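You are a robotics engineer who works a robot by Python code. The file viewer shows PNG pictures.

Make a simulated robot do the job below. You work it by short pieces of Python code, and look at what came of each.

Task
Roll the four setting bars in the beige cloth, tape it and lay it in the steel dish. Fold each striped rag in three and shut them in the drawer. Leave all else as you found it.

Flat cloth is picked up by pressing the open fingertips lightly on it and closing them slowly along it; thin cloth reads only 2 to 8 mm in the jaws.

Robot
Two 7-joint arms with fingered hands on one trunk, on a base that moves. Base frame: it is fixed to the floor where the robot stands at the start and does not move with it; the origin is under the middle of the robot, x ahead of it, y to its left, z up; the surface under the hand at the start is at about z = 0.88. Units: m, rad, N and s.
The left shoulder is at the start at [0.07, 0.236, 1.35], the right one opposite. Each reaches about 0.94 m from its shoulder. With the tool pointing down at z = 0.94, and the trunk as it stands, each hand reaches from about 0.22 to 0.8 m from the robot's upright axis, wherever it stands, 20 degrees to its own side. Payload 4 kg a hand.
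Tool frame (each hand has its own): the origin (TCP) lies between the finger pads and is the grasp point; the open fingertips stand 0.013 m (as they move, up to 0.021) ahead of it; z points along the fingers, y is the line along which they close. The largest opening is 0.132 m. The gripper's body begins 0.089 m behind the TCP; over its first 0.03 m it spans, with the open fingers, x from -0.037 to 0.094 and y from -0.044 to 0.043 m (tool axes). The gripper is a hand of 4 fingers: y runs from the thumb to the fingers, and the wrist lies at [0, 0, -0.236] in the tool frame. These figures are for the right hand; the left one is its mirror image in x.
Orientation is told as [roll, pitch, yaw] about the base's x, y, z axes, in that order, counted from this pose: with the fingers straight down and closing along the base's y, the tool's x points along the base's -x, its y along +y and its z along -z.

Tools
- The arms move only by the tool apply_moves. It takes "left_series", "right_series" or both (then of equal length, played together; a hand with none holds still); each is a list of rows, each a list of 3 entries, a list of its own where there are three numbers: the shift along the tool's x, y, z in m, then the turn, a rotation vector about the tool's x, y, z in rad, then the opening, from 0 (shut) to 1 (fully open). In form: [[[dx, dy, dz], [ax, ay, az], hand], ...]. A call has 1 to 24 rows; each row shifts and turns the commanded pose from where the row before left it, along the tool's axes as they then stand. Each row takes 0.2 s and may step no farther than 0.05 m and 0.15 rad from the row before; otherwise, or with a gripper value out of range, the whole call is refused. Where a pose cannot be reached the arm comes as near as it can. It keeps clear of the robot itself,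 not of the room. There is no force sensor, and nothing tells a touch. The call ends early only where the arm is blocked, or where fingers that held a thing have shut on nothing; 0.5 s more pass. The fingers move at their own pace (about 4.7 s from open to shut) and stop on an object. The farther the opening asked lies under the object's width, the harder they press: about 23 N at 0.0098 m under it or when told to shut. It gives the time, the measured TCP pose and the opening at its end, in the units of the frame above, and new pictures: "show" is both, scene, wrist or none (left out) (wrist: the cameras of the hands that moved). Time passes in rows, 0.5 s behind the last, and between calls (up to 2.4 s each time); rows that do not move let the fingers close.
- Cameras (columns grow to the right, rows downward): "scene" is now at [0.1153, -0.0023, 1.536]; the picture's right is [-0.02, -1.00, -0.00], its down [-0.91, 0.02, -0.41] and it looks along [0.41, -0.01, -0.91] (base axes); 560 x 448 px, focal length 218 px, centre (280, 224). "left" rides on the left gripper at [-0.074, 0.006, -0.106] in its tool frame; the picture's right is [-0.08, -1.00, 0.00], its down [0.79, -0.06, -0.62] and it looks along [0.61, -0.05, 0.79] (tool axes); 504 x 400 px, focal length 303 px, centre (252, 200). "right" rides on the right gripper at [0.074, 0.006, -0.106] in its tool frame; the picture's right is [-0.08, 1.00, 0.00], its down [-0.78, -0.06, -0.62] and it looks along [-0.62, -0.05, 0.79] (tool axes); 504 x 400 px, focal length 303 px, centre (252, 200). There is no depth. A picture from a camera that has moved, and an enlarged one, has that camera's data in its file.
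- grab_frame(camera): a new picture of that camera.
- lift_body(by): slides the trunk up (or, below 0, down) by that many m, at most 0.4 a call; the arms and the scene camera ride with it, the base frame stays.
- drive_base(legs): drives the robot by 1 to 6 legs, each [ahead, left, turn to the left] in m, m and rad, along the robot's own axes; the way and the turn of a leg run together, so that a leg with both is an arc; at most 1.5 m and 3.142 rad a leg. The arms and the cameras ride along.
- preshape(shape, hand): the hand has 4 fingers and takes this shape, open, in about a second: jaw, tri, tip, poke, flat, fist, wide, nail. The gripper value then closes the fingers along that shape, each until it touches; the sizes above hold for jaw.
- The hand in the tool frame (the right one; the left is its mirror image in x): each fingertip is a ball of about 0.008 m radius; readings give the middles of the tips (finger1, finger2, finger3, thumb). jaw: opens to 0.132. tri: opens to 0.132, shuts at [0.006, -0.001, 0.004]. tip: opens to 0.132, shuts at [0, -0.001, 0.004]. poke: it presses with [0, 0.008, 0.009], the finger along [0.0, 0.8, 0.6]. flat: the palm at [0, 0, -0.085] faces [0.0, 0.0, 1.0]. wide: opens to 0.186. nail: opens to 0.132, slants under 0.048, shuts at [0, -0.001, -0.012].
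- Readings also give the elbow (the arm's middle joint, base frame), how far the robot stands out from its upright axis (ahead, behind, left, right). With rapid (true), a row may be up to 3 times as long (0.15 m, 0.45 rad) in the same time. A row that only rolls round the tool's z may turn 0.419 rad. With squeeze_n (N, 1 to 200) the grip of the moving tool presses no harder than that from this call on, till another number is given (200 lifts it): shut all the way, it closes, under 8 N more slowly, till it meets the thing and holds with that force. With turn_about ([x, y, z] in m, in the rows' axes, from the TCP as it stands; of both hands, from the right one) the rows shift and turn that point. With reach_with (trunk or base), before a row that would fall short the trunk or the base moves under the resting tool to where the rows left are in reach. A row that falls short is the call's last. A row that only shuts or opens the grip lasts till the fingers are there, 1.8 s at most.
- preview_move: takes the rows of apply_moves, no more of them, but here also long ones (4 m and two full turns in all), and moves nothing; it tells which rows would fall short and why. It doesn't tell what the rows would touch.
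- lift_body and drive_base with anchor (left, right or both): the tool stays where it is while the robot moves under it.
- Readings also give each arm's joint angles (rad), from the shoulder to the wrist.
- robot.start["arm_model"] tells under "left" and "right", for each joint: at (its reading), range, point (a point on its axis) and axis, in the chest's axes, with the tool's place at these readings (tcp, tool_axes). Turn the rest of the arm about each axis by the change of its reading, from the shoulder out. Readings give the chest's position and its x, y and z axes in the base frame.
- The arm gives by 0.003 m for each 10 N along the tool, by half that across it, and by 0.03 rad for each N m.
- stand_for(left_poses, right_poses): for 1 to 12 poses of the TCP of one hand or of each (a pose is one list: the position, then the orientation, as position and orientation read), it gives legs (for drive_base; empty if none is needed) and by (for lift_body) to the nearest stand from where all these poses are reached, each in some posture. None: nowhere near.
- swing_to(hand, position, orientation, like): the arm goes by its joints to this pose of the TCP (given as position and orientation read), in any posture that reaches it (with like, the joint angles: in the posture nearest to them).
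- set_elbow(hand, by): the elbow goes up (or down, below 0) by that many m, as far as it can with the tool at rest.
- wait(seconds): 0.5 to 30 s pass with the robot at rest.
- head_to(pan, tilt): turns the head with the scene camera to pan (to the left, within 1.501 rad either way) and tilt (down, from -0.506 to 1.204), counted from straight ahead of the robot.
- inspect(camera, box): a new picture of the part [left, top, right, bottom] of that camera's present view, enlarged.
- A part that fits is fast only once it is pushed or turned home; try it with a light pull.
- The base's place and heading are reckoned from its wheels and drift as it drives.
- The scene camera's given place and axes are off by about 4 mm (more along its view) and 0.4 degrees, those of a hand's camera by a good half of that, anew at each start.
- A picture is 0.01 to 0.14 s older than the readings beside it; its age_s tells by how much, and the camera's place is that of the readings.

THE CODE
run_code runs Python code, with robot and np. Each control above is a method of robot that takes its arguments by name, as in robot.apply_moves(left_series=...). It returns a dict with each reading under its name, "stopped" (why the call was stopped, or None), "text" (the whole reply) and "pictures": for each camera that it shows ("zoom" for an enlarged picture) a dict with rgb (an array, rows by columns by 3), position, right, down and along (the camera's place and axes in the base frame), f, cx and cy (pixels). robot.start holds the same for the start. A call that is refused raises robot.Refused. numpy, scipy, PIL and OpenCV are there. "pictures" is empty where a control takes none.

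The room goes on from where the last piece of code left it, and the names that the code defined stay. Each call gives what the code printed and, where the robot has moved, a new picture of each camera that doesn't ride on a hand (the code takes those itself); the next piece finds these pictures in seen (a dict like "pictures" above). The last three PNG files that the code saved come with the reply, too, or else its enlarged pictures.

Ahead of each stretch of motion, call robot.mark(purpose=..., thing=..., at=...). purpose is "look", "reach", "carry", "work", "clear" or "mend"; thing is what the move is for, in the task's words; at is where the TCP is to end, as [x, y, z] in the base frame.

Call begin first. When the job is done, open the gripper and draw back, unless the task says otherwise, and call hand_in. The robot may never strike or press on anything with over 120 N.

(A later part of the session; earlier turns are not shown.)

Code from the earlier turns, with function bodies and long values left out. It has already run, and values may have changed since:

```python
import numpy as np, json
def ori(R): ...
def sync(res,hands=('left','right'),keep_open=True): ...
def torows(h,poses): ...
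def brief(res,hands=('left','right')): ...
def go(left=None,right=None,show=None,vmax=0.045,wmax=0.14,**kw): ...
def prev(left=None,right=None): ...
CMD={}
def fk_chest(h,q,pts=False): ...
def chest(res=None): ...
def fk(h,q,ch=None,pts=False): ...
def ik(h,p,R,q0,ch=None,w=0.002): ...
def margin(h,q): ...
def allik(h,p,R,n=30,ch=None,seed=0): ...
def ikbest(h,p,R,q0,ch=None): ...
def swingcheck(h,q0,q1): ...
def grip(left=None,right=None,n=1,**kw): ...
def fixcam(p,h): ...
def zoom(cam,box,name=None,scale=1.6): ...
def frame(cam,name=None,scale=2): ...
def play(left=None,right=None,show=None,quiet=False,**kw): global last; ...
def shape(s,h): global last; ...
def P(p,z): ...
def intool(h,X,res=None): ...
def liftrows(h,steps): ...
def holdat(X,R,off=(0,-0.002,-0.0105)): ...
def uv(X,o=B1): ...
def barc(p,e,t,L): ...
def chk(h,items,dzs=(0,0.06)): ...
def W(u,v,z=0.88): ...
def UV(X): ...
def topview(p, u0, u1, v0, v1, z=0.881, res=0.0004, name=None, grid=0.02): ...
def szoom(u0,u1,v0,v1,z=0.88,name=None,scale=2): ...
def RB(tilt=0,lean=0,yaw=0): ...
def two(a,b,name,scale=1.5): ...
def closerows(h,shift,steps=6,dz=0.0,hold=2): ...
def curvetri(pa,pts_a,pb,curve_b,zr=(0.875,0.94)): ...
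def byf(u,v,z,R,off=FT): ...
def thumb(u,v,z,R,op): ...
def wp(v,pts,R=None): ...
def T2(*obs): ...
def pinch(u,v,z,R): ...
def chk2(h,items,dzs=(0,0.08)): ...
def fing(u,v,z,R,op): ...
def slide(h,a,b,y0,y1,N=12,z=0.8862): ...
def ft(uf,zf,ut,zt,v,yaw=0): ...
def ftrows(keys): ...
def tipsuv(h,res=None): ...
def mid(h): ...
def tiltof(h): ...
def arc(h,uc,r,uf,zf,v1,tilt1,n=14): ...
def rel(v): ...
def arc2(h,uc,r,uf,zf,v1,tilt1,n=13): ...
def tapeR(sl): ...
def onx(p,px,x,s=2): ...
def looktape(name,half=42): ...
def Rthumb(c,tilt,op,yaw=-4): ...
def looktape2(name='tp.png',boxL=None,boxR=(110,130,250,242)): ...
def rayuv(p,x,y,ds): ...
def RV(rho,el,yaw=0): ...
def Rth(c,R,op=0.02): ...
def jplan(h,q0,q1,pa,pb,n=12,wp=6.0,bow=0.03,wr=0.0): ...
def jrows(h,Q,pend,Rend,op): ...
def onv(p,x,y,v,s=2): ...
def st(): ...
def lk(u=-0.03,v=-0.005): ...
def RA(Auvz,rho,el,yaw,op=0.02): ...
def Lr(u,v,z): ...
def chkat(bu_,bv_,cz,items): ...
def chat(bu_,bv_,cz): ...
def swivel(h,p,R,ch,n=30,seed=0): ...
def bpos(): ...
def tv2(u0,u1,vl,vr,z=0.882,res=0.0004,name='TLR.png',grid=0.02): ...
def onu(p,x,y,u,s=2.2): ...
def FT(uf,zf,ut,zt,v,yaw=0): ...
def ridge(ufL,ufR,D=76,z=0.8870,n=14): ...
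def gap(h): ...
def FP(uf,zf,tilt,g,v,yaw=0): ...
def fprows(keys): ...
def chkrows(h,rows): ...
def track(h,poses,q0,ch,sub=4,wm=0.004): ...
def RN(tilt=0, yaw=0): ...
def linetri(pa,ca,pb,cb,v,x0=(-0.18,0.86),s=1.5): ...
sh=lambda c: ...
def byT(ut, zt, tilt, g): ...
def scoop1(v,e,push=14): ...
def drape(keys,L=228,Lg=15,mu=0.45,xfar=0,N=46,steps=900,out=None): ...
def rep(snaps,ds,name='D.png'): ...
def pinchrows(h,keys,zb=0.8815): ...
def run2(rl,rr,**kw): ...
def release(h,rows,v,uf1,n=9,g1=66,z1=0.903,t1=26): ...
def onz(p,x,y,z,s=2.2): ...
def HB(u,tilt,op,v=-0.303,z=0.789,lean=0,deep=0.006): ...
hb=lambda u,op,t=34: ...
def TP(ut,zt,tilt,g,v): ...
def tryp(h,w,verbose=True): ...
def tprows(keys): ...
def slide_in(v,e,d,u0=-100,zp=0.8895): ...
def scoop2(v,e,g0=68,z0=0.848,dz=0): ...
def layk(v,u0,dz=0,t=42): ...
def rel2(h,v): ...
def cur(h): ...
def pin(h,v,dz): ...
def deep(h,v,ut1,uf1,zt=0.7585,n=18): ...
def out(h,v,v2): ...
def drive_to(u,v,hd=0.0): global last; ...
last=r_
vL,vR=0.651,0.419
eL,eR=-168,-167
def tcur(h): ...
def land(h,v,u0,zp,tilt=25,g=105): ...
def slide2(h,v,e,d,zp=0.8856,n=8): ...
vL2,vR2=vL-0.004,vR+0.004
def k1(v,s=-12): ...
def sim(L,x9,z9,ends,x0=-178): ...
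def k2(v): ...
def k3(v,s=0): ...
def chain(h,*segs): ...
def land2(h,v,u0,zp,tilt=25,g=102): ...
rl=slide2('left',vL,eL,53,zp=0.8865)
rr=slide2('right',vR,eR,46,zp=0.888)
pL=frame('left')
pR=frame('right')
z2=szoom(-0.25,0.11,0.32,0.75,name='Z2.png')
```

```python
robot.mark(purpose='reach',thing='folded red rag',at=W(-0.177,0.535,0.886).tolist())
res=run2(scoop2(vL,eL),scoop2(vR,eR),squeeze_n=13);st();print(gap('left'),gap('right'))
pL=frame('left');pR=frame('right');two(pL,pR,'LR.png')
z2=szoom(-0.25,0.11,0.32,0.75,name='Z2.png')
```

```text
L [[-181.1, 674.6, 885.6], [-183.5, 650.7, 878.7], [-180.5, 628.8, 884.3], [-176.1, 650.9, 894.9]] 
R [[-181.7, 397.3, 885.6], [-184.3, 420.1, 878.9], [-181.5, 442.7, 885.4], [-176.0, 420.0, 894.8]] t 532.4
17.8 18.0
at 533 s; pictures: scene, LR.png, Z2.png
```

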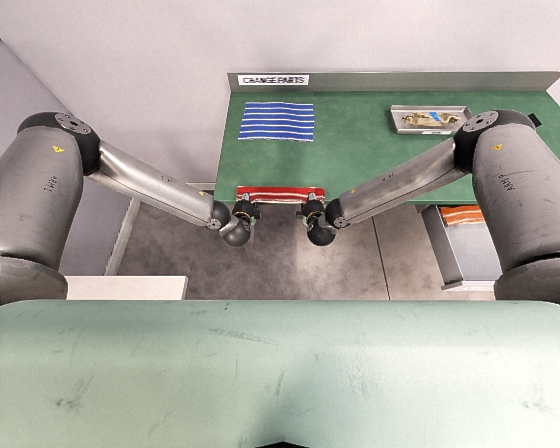

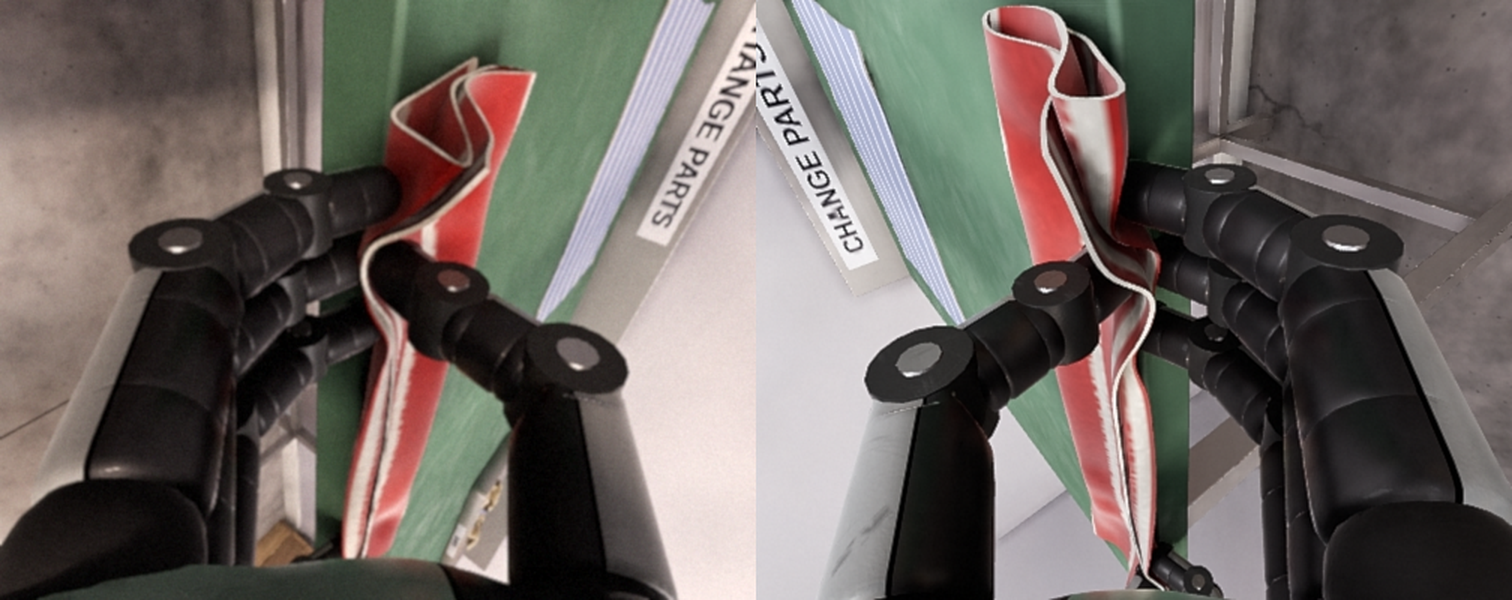

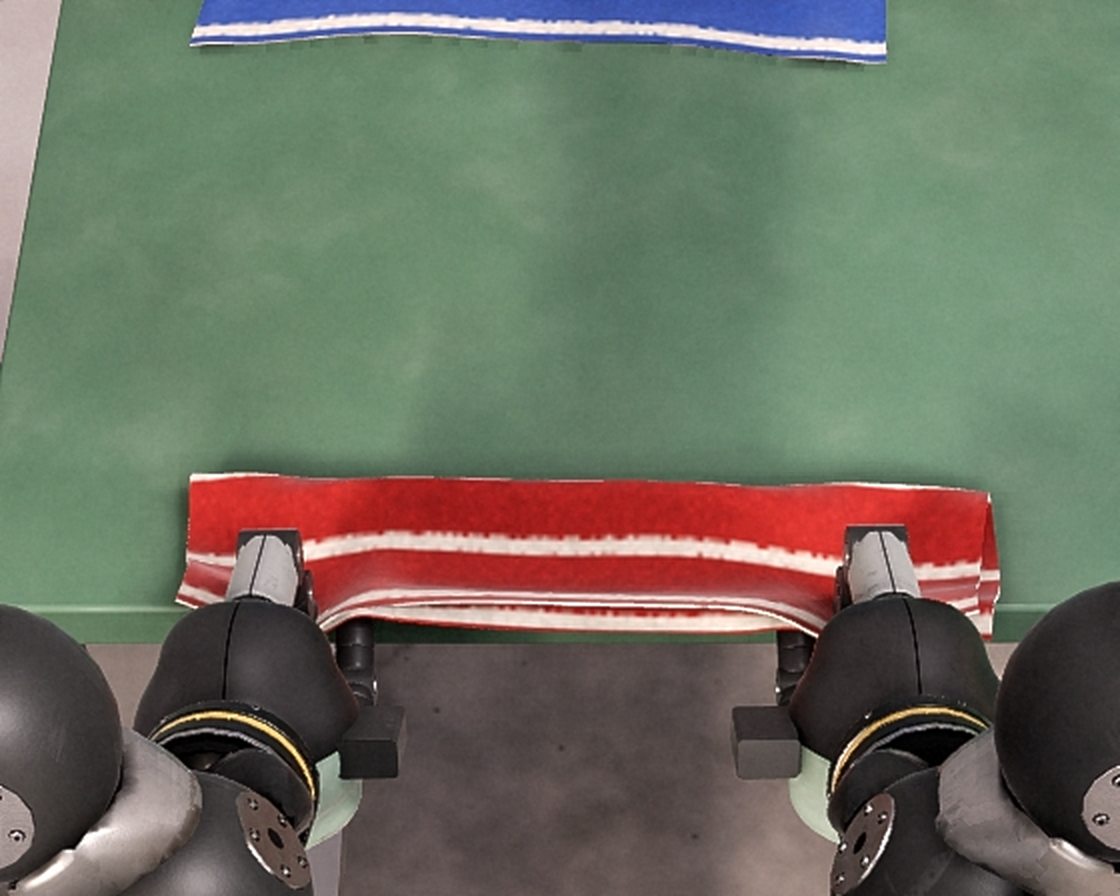

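```python
robot.mark(purpose='carry',thing='folded red rag',at=W(-0.29,-0.316,0.775).tolist())
def kl(v): return [(3,-188,26,50,v),(8,-255,63,40,v)]
res=run2(pinchrows('left',kl(vL-0.003)),pinchrows('right',kl(vR+0.003)));print(gap('left'),gap('right'))
if res is not None and min(gap('left'),gap('right'))>15:
    res=drive_to(-0.728,-0.314,-0.4)
    CMD['left'][2]=0.0;CMD['right'][2]=0.0
st();print(gap('left'),gap('right'))
pL=frame('left');pR=frame('right');two(pL,pR,'LR.png')
z=szoom(-0.5,-0.05,-0.6,-0.04,z=0.75,name='Z.png')
```

```text
17.8 19.0
[0.00971098089137294, -0.8503526014837183, 0.00017453292519943215] None (array([-0.731, -0.326]), np.float64(-0.98))
L [[-250.4, -189.7, 944.1], [-255.8, -213.1, 935.5], [-250.7, -235.2, 943.7], [-245.3, -212.4, 949.9]] 
R [[-253.1, -461.7, 944.3], [-258.2, -439.3, 934.5], [-252.9, -416.4, 943.3], [-247.0, -438.5, 949.8]] t 540.1
17.8 19.0
at 540 s; pictures: scene, LR.png, Z.png
```

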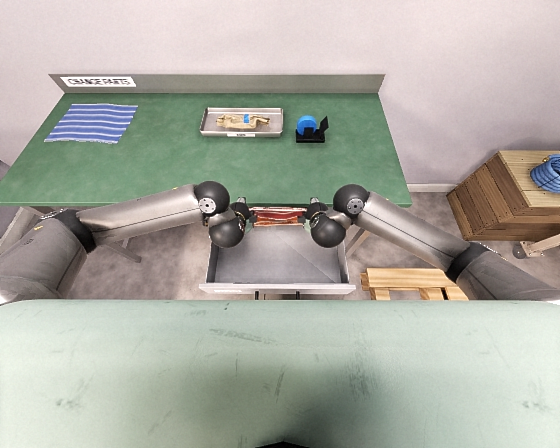

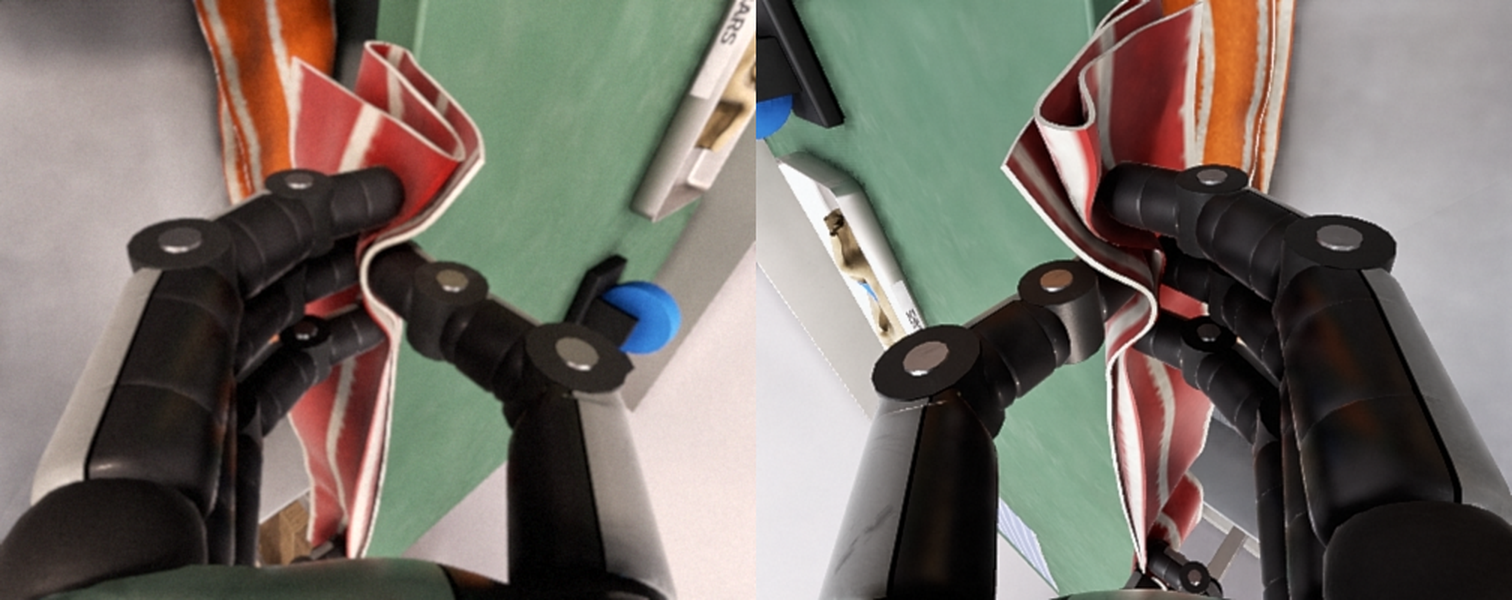

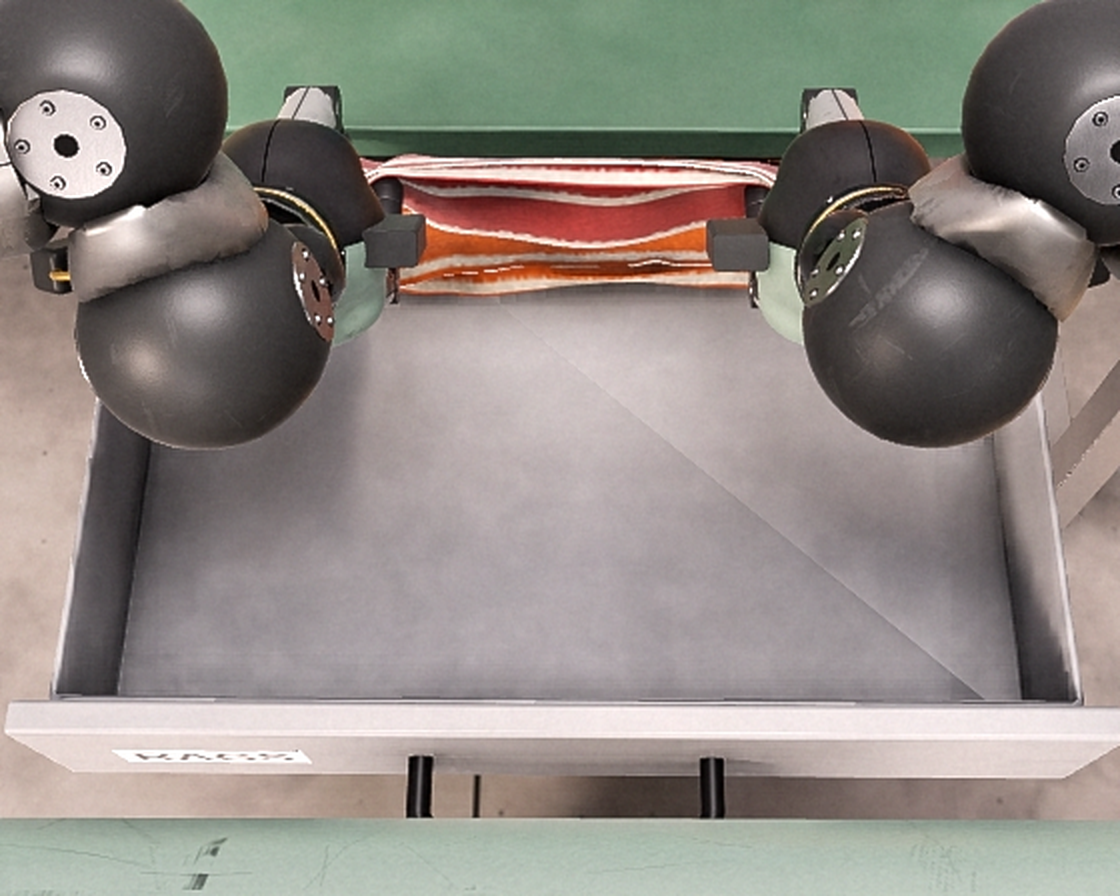

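```python
print('edge',onz(z,400,128,0.8795,2),onz(z,750,130,0.8795,2))
print('orange near',[onz(z,x,y,0.753,2) for x,y in [(410,294),(470,295),(600,288),(740,289)]])
print('floor corners',onz(z,119,693,0.748,2),onz(z,1021,699,0.748,2),onz(z,149,450,0.748,2),onz(z,995,445,0.748,2))
print('front top',onz(z,52,696,0.84,2),onz(z,1082,703,0.84,2),onz(z,8,703,0.85,2),onz(z,8,735,0.85,2))
print('L or',[onz(pL,x,y,0.753,1.5) for x,y in [(195,5),(218,100),(228,200)]])
print('R or',[onz(pR,x-756,y,0.753,1.5) for x,y in [(1297,5),(1285,100),(1268,190)]])
# bottom hem of the hanging packet: corner seen by the hand camera, lying at about v = hand +-50
for h,p,xy,vv in (('left',pL,(296,58),-0.158),('right',pR,(1201-756,5),-0.497)):
    print(h,onv(p,xy[0],xy[1],vv,1.5))
print(last['left_joint angles'],last['right_joint angles'],last['left_elbow'],last['right_elbow'])
```

```text
edge [-172.6 -240.   879.5] [-177.  -423.   879.5]
orange near [array([-207. , -233.7,  753. ]), array([-208.3, -268.9,  753. ]), array([-205. , -345.1,  753. ]), array([-207.1, -427.3,  753. ])]
floor corners [-434.2  -89.   748. ] [-445.6 -559.3  748. ] [-299.6  -90.   748. ] [-305.  -565.1  748. ]
front top [-454.8  -85.   840. ] [-466.4 -561.4  840. ] [-459.7  -68.7  850. ] [-474.   -70.8  850. ]
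L or [array([-215.2, -168.2,  753. ]), array([-210. , -215.8,  753. ]), array([-212.7, -279.8,  753. ])]
R or [array([-206.9, -482.2,  753. ]), array([-206.1, -434.7,  753. ]), array([-201.3, -376.6,  753. ])]
left [-259.3 -158.   922. ]
right [-232.3 -497.   883.3]
[0.817, 0.634, -1.34, 2.14, -1.464, -1.323, -0.293] [0.548, 0.555, -1.026, 2.115, -1.456, -1.428, -0.583] [-0.1321, 0.141, 1.1808] [-0.065, -0.6701, 1.124]
at 540 s; pictures: none, as the robot has not moved
```

```python
ZF2=0.749
vLd,vRd=-0.211,-0.436
def kd(v,u0): return [(4,u0+2,112,38,v),(7,u0,68,36,v),(10,u0-18,43,34,v),(14,u0-45,26,30,v)]
robot.mark(purpose='carry',thing='folded red rag',at=W(-0.283,-0.324,0.775).tolist())
res=run2(pinchrows('left',kd(vLd,-238),zb=ZF2),pinchrows('right',kd(vRd,-238),zb=ZF2));st();print(gap('left'),gap('right'))
pL=frame('left');pR=frame('right');two(pL,pR,'LR.png')
z=szoom(-0.4,-0.1,-0.56,-0.08,z=0.75,name='Z.png')
```

```text
L [[-283.8, -188.6, 777.7], [-290.5, -212.2, 770.2], [-283.8, -234.1, 777.2], [-277.6, -211.3, 782.5]] 
R [[-283.4, -459.9, 778.1], [-290.2, -437.5, 769.4], [-283.1, -413.9, 777.9], [-276.5, -436.7, 782.6]] t 543.5
17.8 19.0
at 544 s; pictures: scene, LR.png, Z.png
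```

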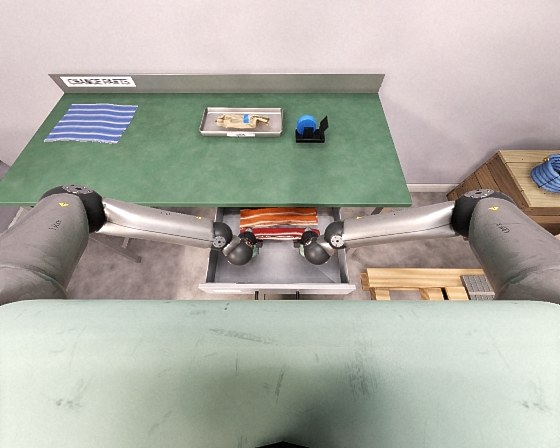

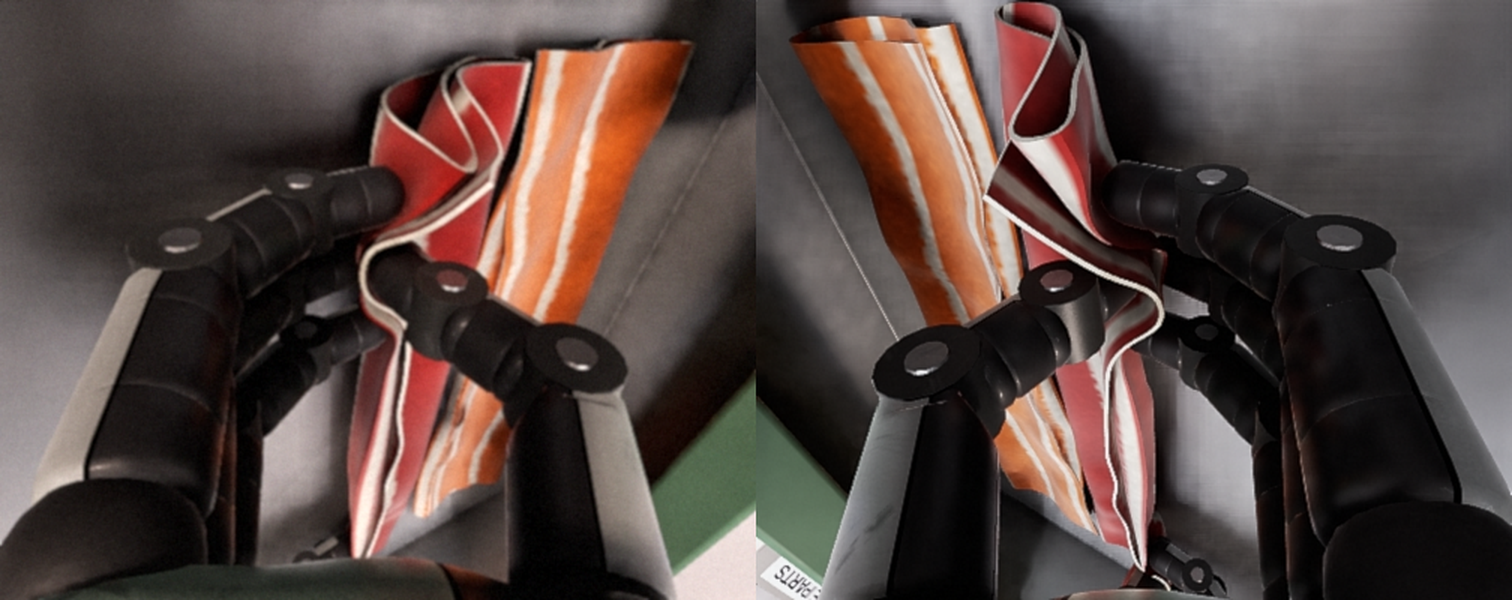

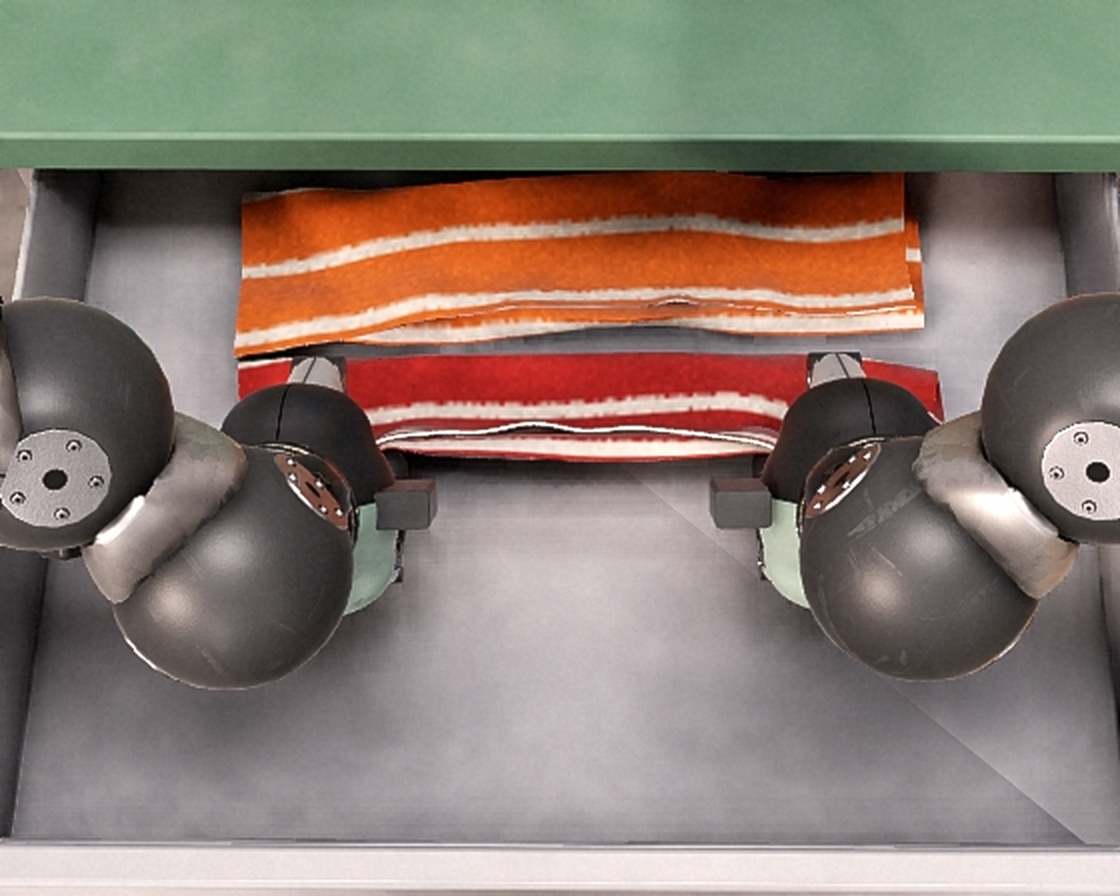

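```python
robot.mark(purpose='clear',thing='folded red rag',at=W(-0.287,-0.324,0.765).tolist())
def letgo(h,v):
    uf,zf,ut,zt,_=cur(h)
    return ftrows([(0,uf,zf,ut,zt,v,0),(3,uf-4,0.765,uf+26,0.785,v,0),(6,uf-7,0.763,uf+39,0.778,v,0),(9,uf-11,0.763,uf+42,0.7595,v,0),(13,uf-33,0.765,uf+42,0.7585,v,0)])
print(cur('left'))
res=run2(letgo('left',vLd),letgo('right',vRd));st()
pL=frame('left');pR=frame('right');two(pL,pR,'LR.png')
z=szoom(-0.4,-0.1,-0.56,-0.08,z=0.75,name='Z.png')
```

```text
(np.float64(-285.7), np.float64(0.7715), np.float64(-270.7), np.float64(0.7813), np.float64(-0.211))
Traceback (most recent call last):
  File "code281", line 6, in <module>
    res=run2(letgo('left',vLd),letgo('right',vRd));st()
  File "code228", line 12, in run2
    return play(left=rl,right=rr,quiet=True,**kw)
  File "code22", line 11, in play
    res=robot.apply_moves(**args,**kw); last=res
Refused: row 8 steps farther than a row can; nothing moved
at 544 s; pictures: scene
```

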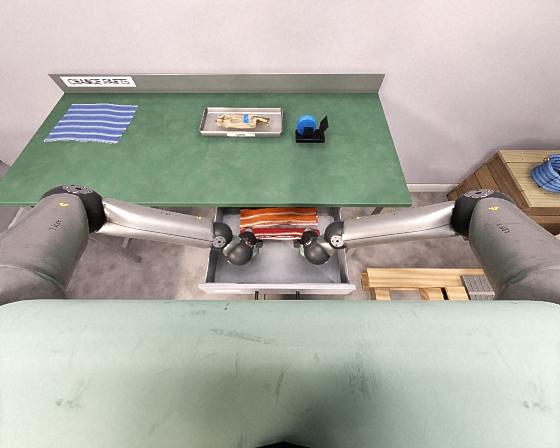

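```python
def letgo(h,v,u=-291):
    uf,zf,ut,zt,_=cur(h)
    return ftrows([(0,uf,zf,ut,zt,v,0),(3,u-3,0.765,u+27,0.784,v,0),(6,u-7,0.763,u+39,0.777,v,0),(10,u-13,0.763,u+42,0.7595,v,0),(14,u-34,0.765,u+42,0.7585,v,0)])
rl=letgo('left',vLd);rr=letgo('right',vRd)
print(np.round([np.linalg.norm(r[1]) for r in torows('left',rl)],3))
res=run2(rl,rr);st()
pL=frame('left');pR=frame('right');two(pL,pR,'LR.png')
z=szoom(-0.4,-0.1,-0.56,-0.08,z=0.75,name='Z.png')
```

```text
[0.059 0.01  0.036 0.075 0.099 0.087 0.098 0.118 0.098 0.043 0.006 0.005
 0.004 0.002]
L [[-324.6, -188.7, 765.7], [-324.4, -211.8, 765.6], [-325.4, -234.7, 765.4], [-246.3, -212.6, 759.7]] 
R [[-324.4, -460.5, 766.9], [-325.3, -437.4, 766.9], [-324.1, -414.6, 767.3], [-246.2, -436.9, 761.1]] t 546.8
at 547 s; pictures: scene, LR.png, Z.png
```

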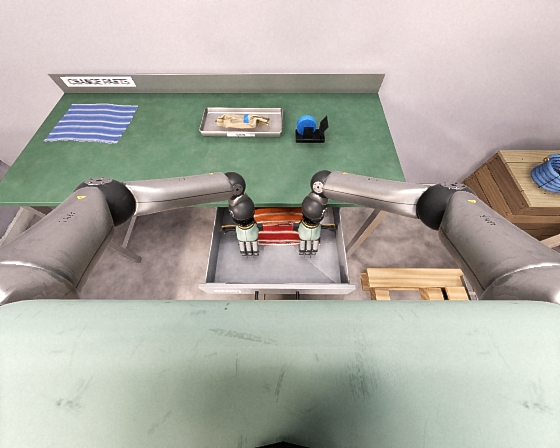

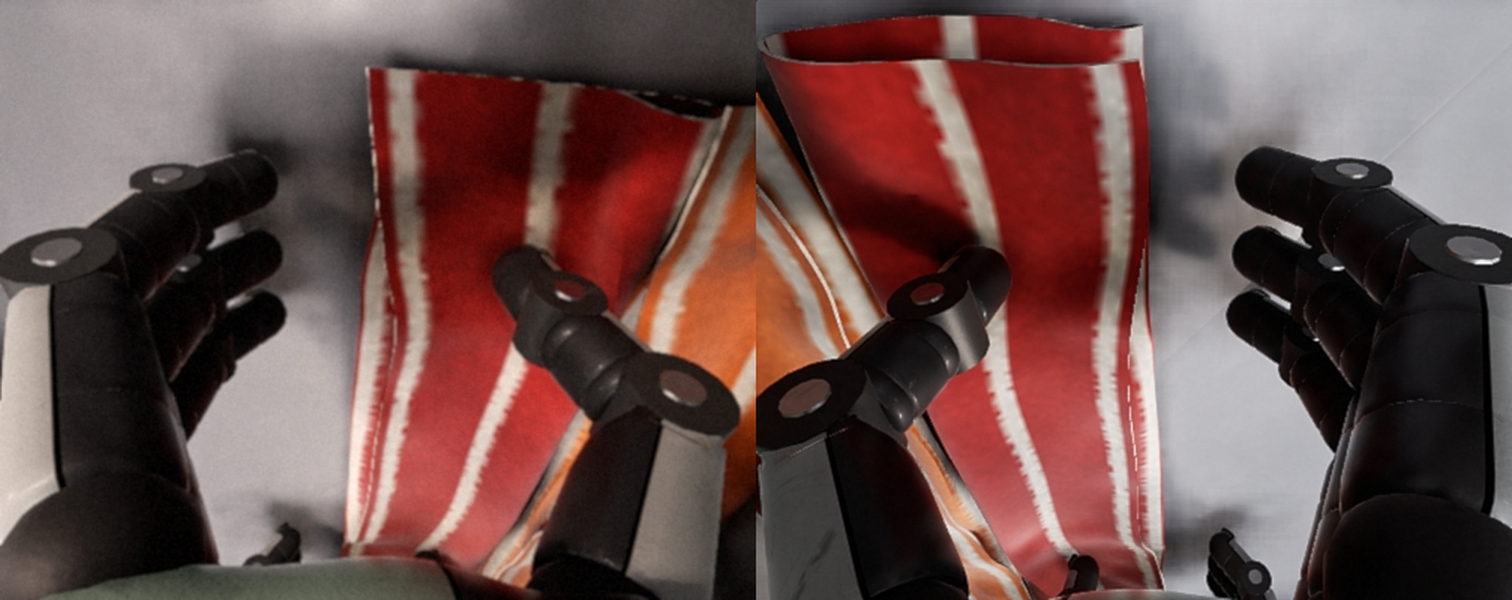

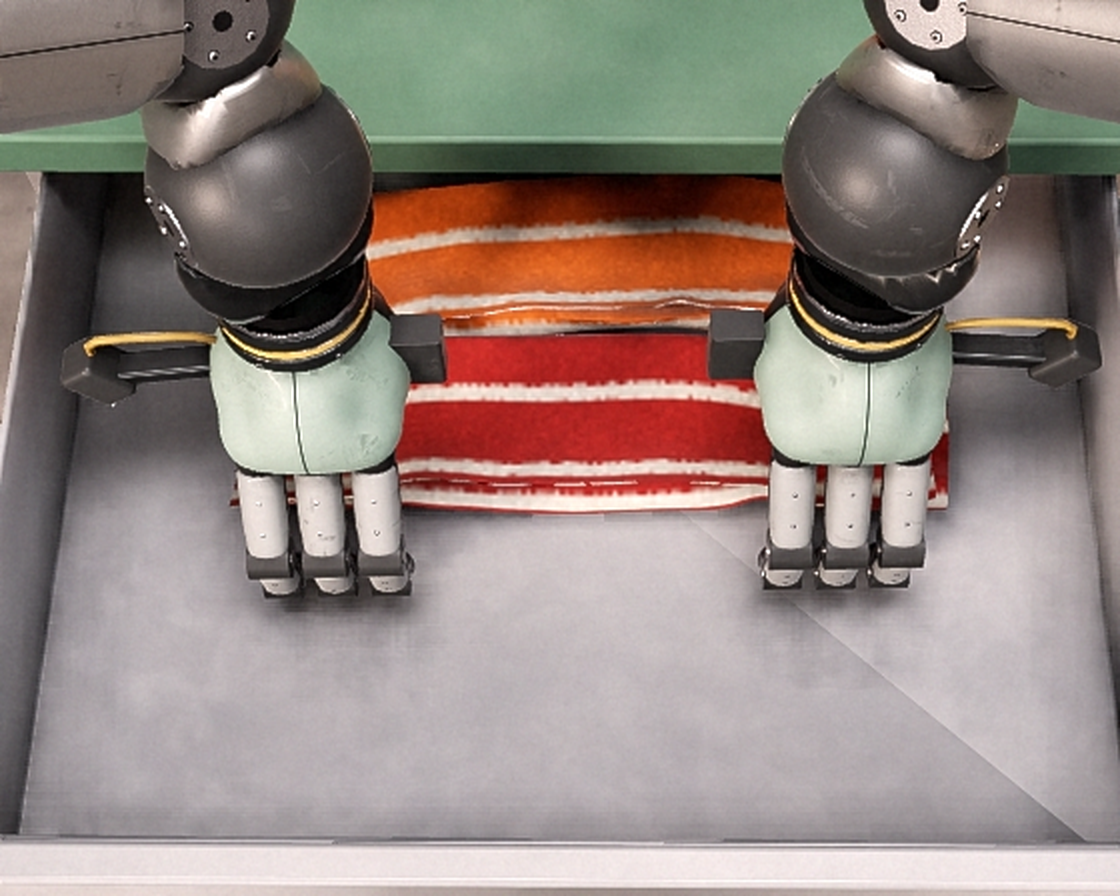

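```python
ps=frame('scene')
z2=szoom(-0.2,0.45,0.3,0.8,name='Z2.png')
robot.mark(purpose='clear',thing='folded red rag',at=W(-0.09,-0.324,0.94).tolist())
def out2(h,v,v2):
    uf,zf,ut,zt,_=cur(h)
    return ftrows([(0,uf,zf,ut,zt,v,0),(2,uf,zf+0.02,ut,zt+0.024,v,0),(6,-322,0.875,-232,0.882,v,0),(9,-262,0.928,-162,0.93,v2,0),(14,-145,0.94,-40,0.936,v2,0)])
res=run2(out2('left',vLd,-0.210),out2('right',vRd,-0.442));st()
z=szoom(-0.4,-0.1,-0.56,-0.08,z=0.75,name='Z.png')
```

```text
L [[-144.4, -188.1, 940.3], [-144.1, -210.7, 940.1], [-144.2, -233.8, 940.9], [-40.2, -211.1, 938.2]] 
R [[-144.6, -466.8, 939.5], [-145.6, -443.9, 939.2], [-145.2, -420.3, 939.6], [-41.1, -444.0, 937.3]] t 551.0
at 551 s; pictures: scene, Z2.png, Z.png
```

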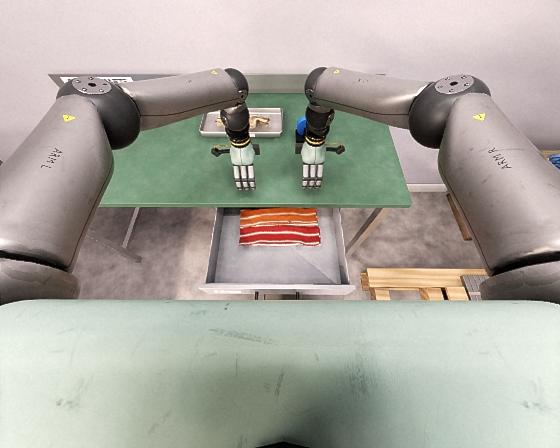

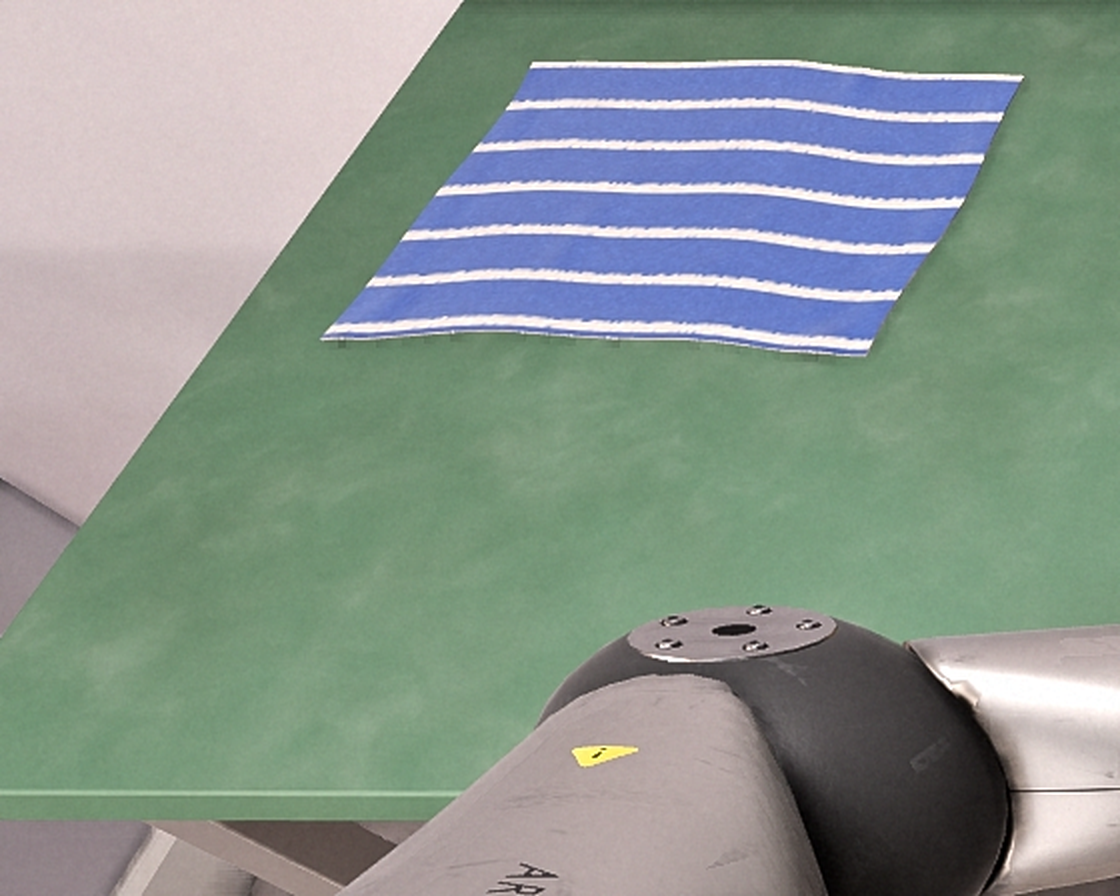

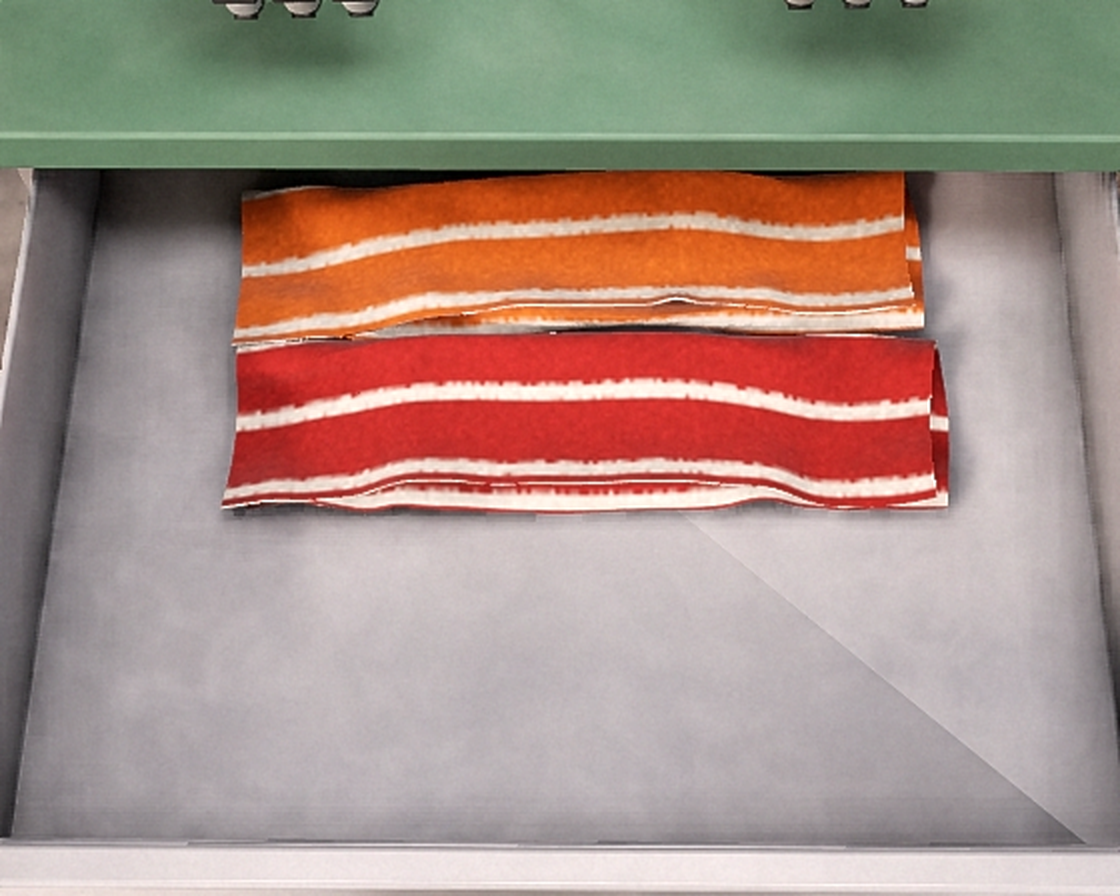

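```python
for x,y in [(321,339),(867,356),(531,63),(1023,77),(600,336),(10,792),(440,794)]: print((x,y),onz(z2,x,y,0.8805,2))
print('edge',onz(z,10,133,0.8795,2),onz(z,1110,138,0.8795,2))
print('red',[onz(z,x,y,0.753,2) for x,y in [(222,508),(560,511),(948,507),(238,347),(560,334),(937,342)]])
print(bpos(),last['stands out'])
```

```text
(321, 339) [162.7 694.9 880.5]
(867, 356) [143.  367.7 880.5]
(531, 63) [416.  675.9 880.5]
(1023, 77) [395.9 346.2 880.5]
(600, 336) [162.2 531.  880.5]
(10, 792) [-153.3  701.6  880.5]
(440, 794) [-158.4  484.9  880.5]
edge [-169.   -91.8  879.5] [-179.8 -556.8  879.5]
red [array([-290.9, -168.1,  753. ]), array([-295.1, -321.4,  753. ]), array([-296.3, -497.4,  753. ]), array([-209.7, -170.1,  753. ]), array([-205.6, -322.3,  753. ]), array([-213. , -500.7,  753. ])]
(array([-0.731 , -0.3261]), np.float64(-0.98)) [0.72, 0.29, 0.36, 0.33]
at 551 s; pictures: none, as the robot has not moved
```

```python
robot.mark(purpose='reach',thing='blue striped rag',at=W(0.15,0.53,0.89).tolist())
o={h:CMD[h][2] for h in CMD}
res=robot.drive_base(legs=[[0.0,0.57,0.0],[0.205,0.29,0.0]]);last=res;sync(res)
for h in o: CMD[h][2]=o[h]
print(res.get('stopped'),bpos());st()
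z2=szoom(-0.2,0.45,0.3,0.8,name='Z2.png')
pL,pR=tv2(0.1,0.3,(0.54,0.74),(0.33,0.53),z=0.8805)
```

```text
None (array([-0.504 ,  0.5373]), np.float64(-1.72))
L [[82.7, 671.8, 939.5], [82.7, 649.2, 939.3], [82.3, 626.1, 940.1], [186.6, 647.5, 937.2]] 
R [[79.2, 394.4, 938.8], [78.6, 417.3, 938.4], [79.3, 440.9, 938.8], [183.1, 415.9, 936.3]] t 556.7
at 557 s; pictures: scene, Z2.png, TLR.png
```

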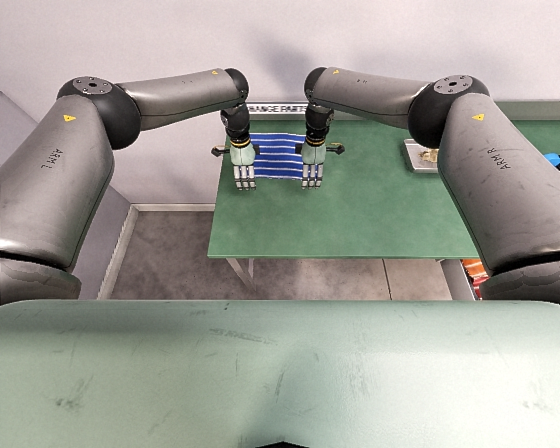

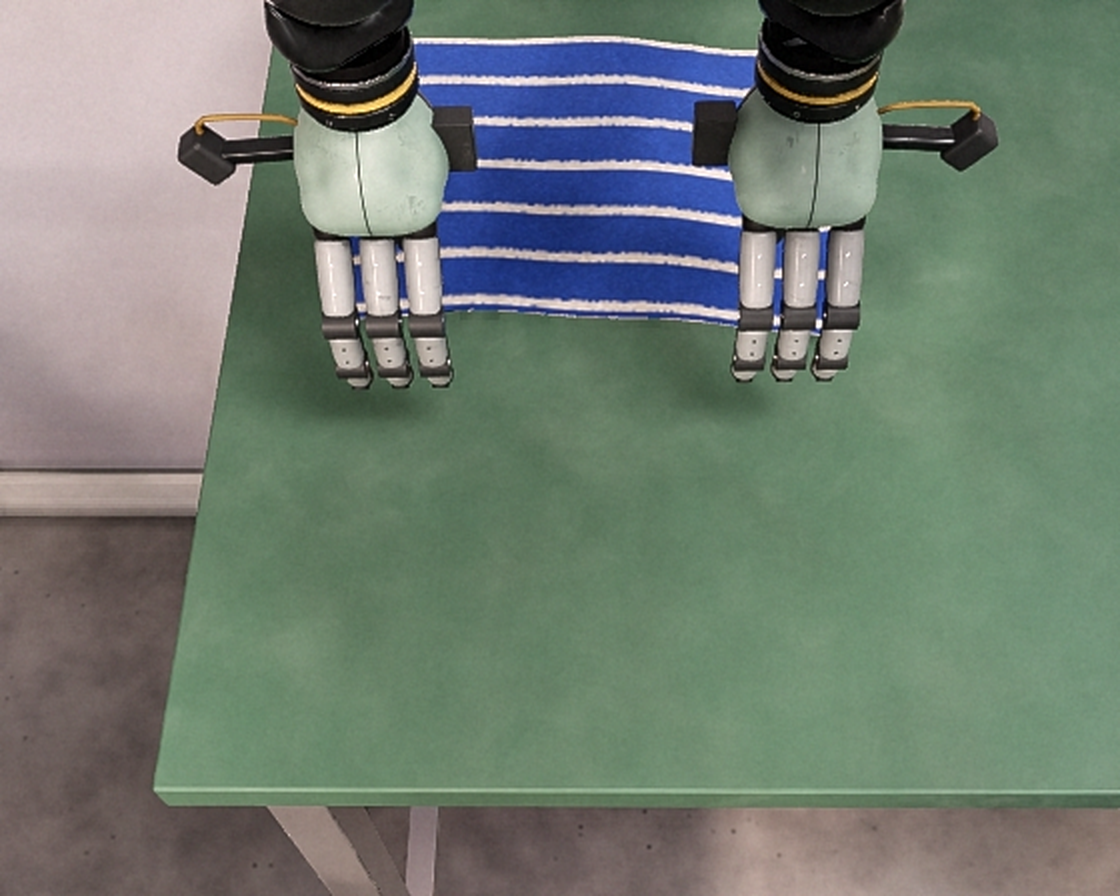

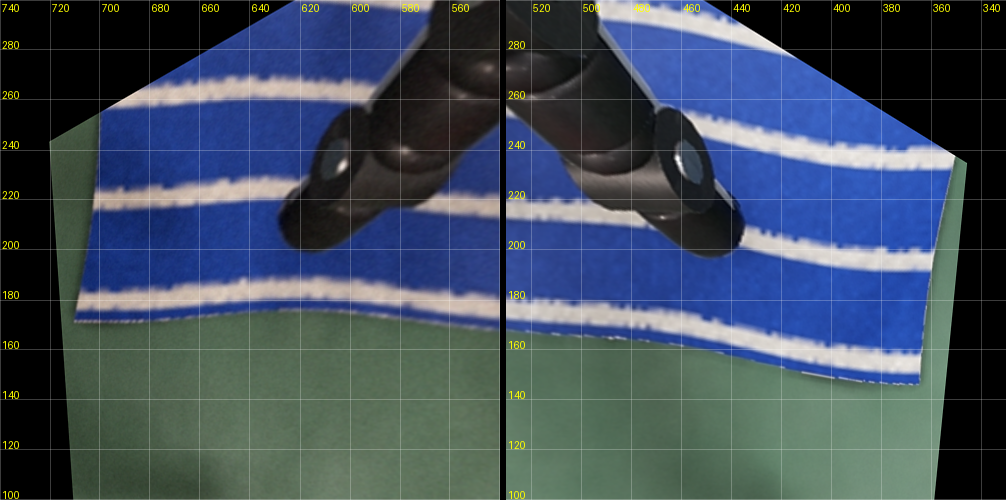

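```python
print('edge',onz(z2,160,788,0.8795,2),onz(z2,1115,790,0.8795,2))
vL,vR=0.648,0.416
robot.mark(purpose='reach',thing='blue striped rag',at=W(0.156,0.532,0.893).tolist())
def land3(h,v,u0,zp):
    uf,zf,ut,zt,v0=cur(h)
    return ftrows([(0,uf,zf,ut,zt,v0,0),(3,u0-107,0.905,u0-2,0.900,v,0),(5,u0-105,0.892,u0,zp,v,0)])
res=run2(land3('left',vL,218,0.8856),land3('right',vR,198,0.8856));st()
pL=frame('left');pR=frame('right');two(pL,pR,'LR.png')
```

```text
edge [-143.9  766.4  879.5] [-160.2  251.8  879.5]
L [[117.8, 669.2, 895.9], [118.1, 646.6, 895.9], [118.1, 623.5, 896.7], [220.5, 645.9, 893.0]] 
R [[94.9, 392.4, 893.0], [93.9, 415.3, 892.8], [94.2, 438.9, 893.3], [198.4, 415.5, 888.7]] t 558.2
at 558 s; pictures: scene, LR.png
```

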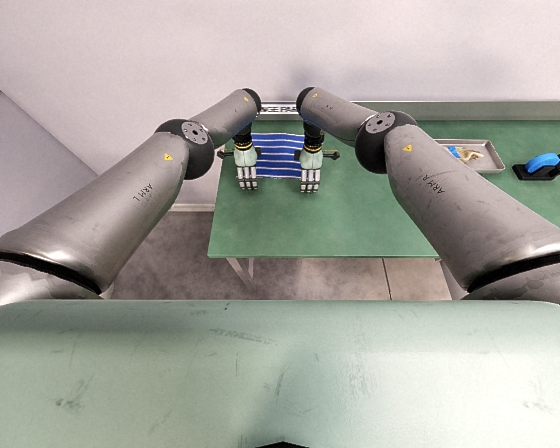

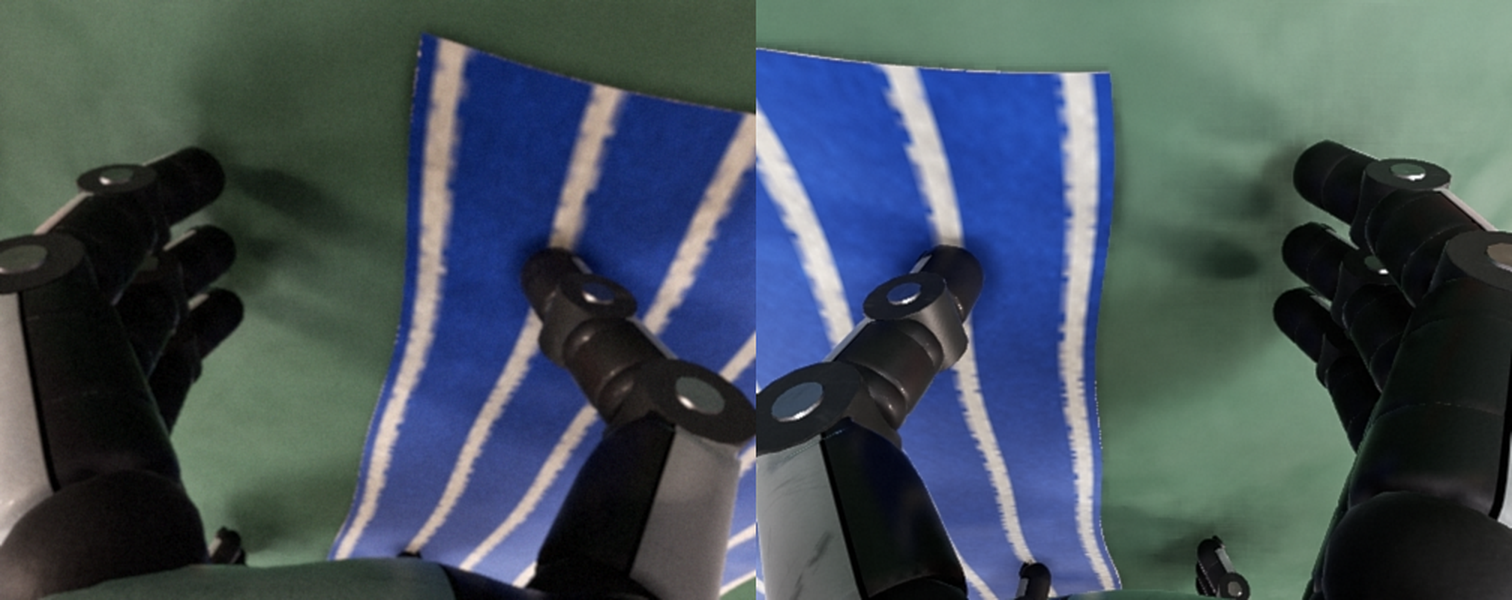

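```python
robot.mark(purpose='work',thing='blue striped rag',at=W(-0.128,0.538,0.893).tolist())
def drag(h,v,u1,za,z1,n=7):
    uf,zf,ut,zt,v0=cur(h)
    return ftrows([(0,uf,zf,ut,zt,v0,0),(1,uf-3,za+0.007,ut-3,za,v,0),(n,u1-105,z1+0.007,u1,z1,v,0)])
res=run2(drag('left',vL,139,0.889,0.886),drag('right',vR,132,0.886,0.8856));st()
pL=frame('left');pR=frame('right');two(pL,pR,'LR.png')
```

```text
L [[34.5, 670.0, 894.6], [34.8, 647.4, 894.5], [34.7, 624.3, 895.1], [138.9, 647.7, 890.3]] 
R [[26.9, 392.2, 893.0], [25.8, 415.1, 892.7], [26.2, 438.7, 893.1], [131.0, 415.6, 889.2]] t 560.0
at 560 s; pictures: scene, LR.png
```

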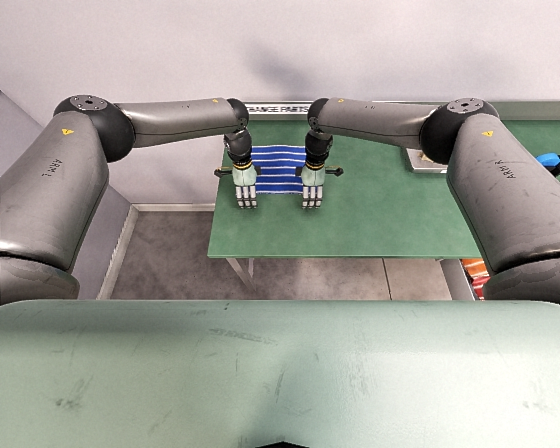

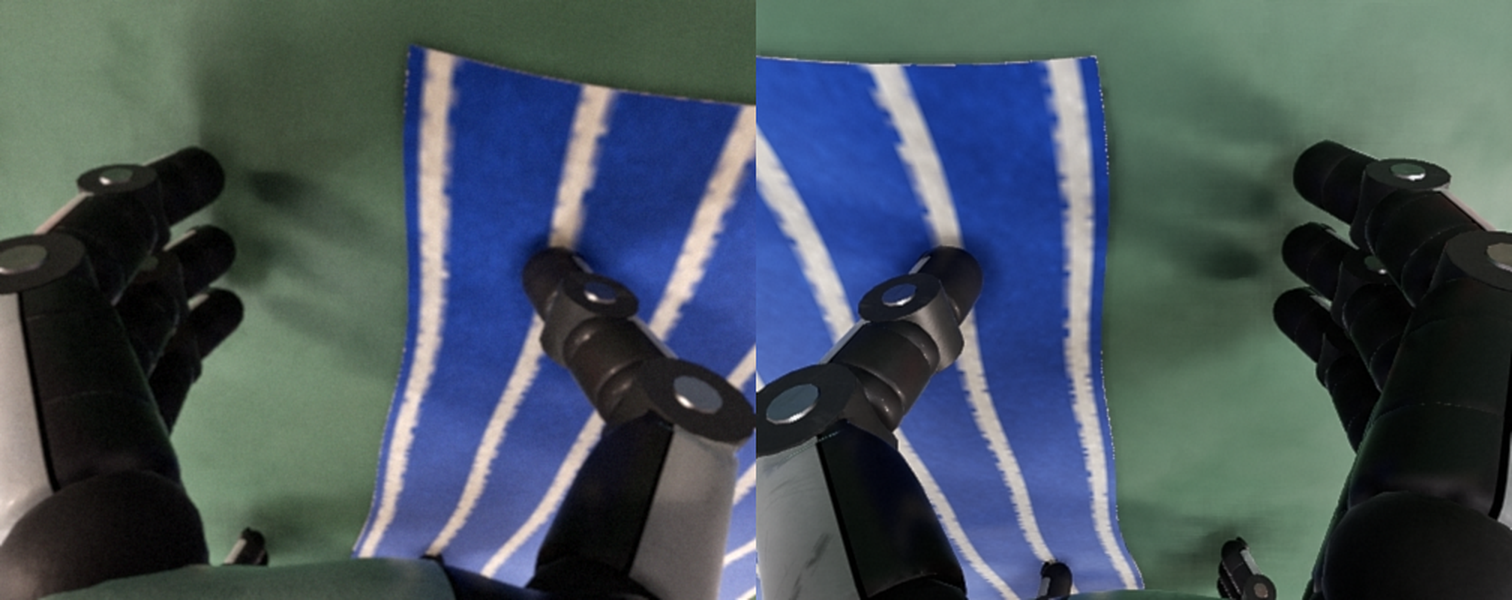

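```python
o={h:CMD[h][2] for h in CMD}
res=robot.drive_base(legs=[[-0.212,-0.004,0.0]]);last=res;sync(res)
for h in o: CMD[h][2]=o[h]
print(res.get('stopped'),bpos());st()
z2=szoom(-0.22,0.16,0.32,0.75,name='Z2.png')
pL,pR=tv2(-0.2,0.0,(0.54,0.74),(0.33,0.53),z=0.8805)
```

```text
None (array([-0.7179,  0.5424]), np.float64(-1.67))
L [[-182.3, 673.0, 894.8], [-182.0, 650.4, 894.7], [-182.1, 627.3, 895.3], [-78.0, 649.7, 889.2]] 
R [[-189.4, 395.5, 893.6], [-190.4, 418.4, 893.3], [-190.1, 442.0, 893.7], [-85.8, 418.9, 889.2]] t 562.2
at 562 s; pictures: scene, Z2.png, TLR.png
```

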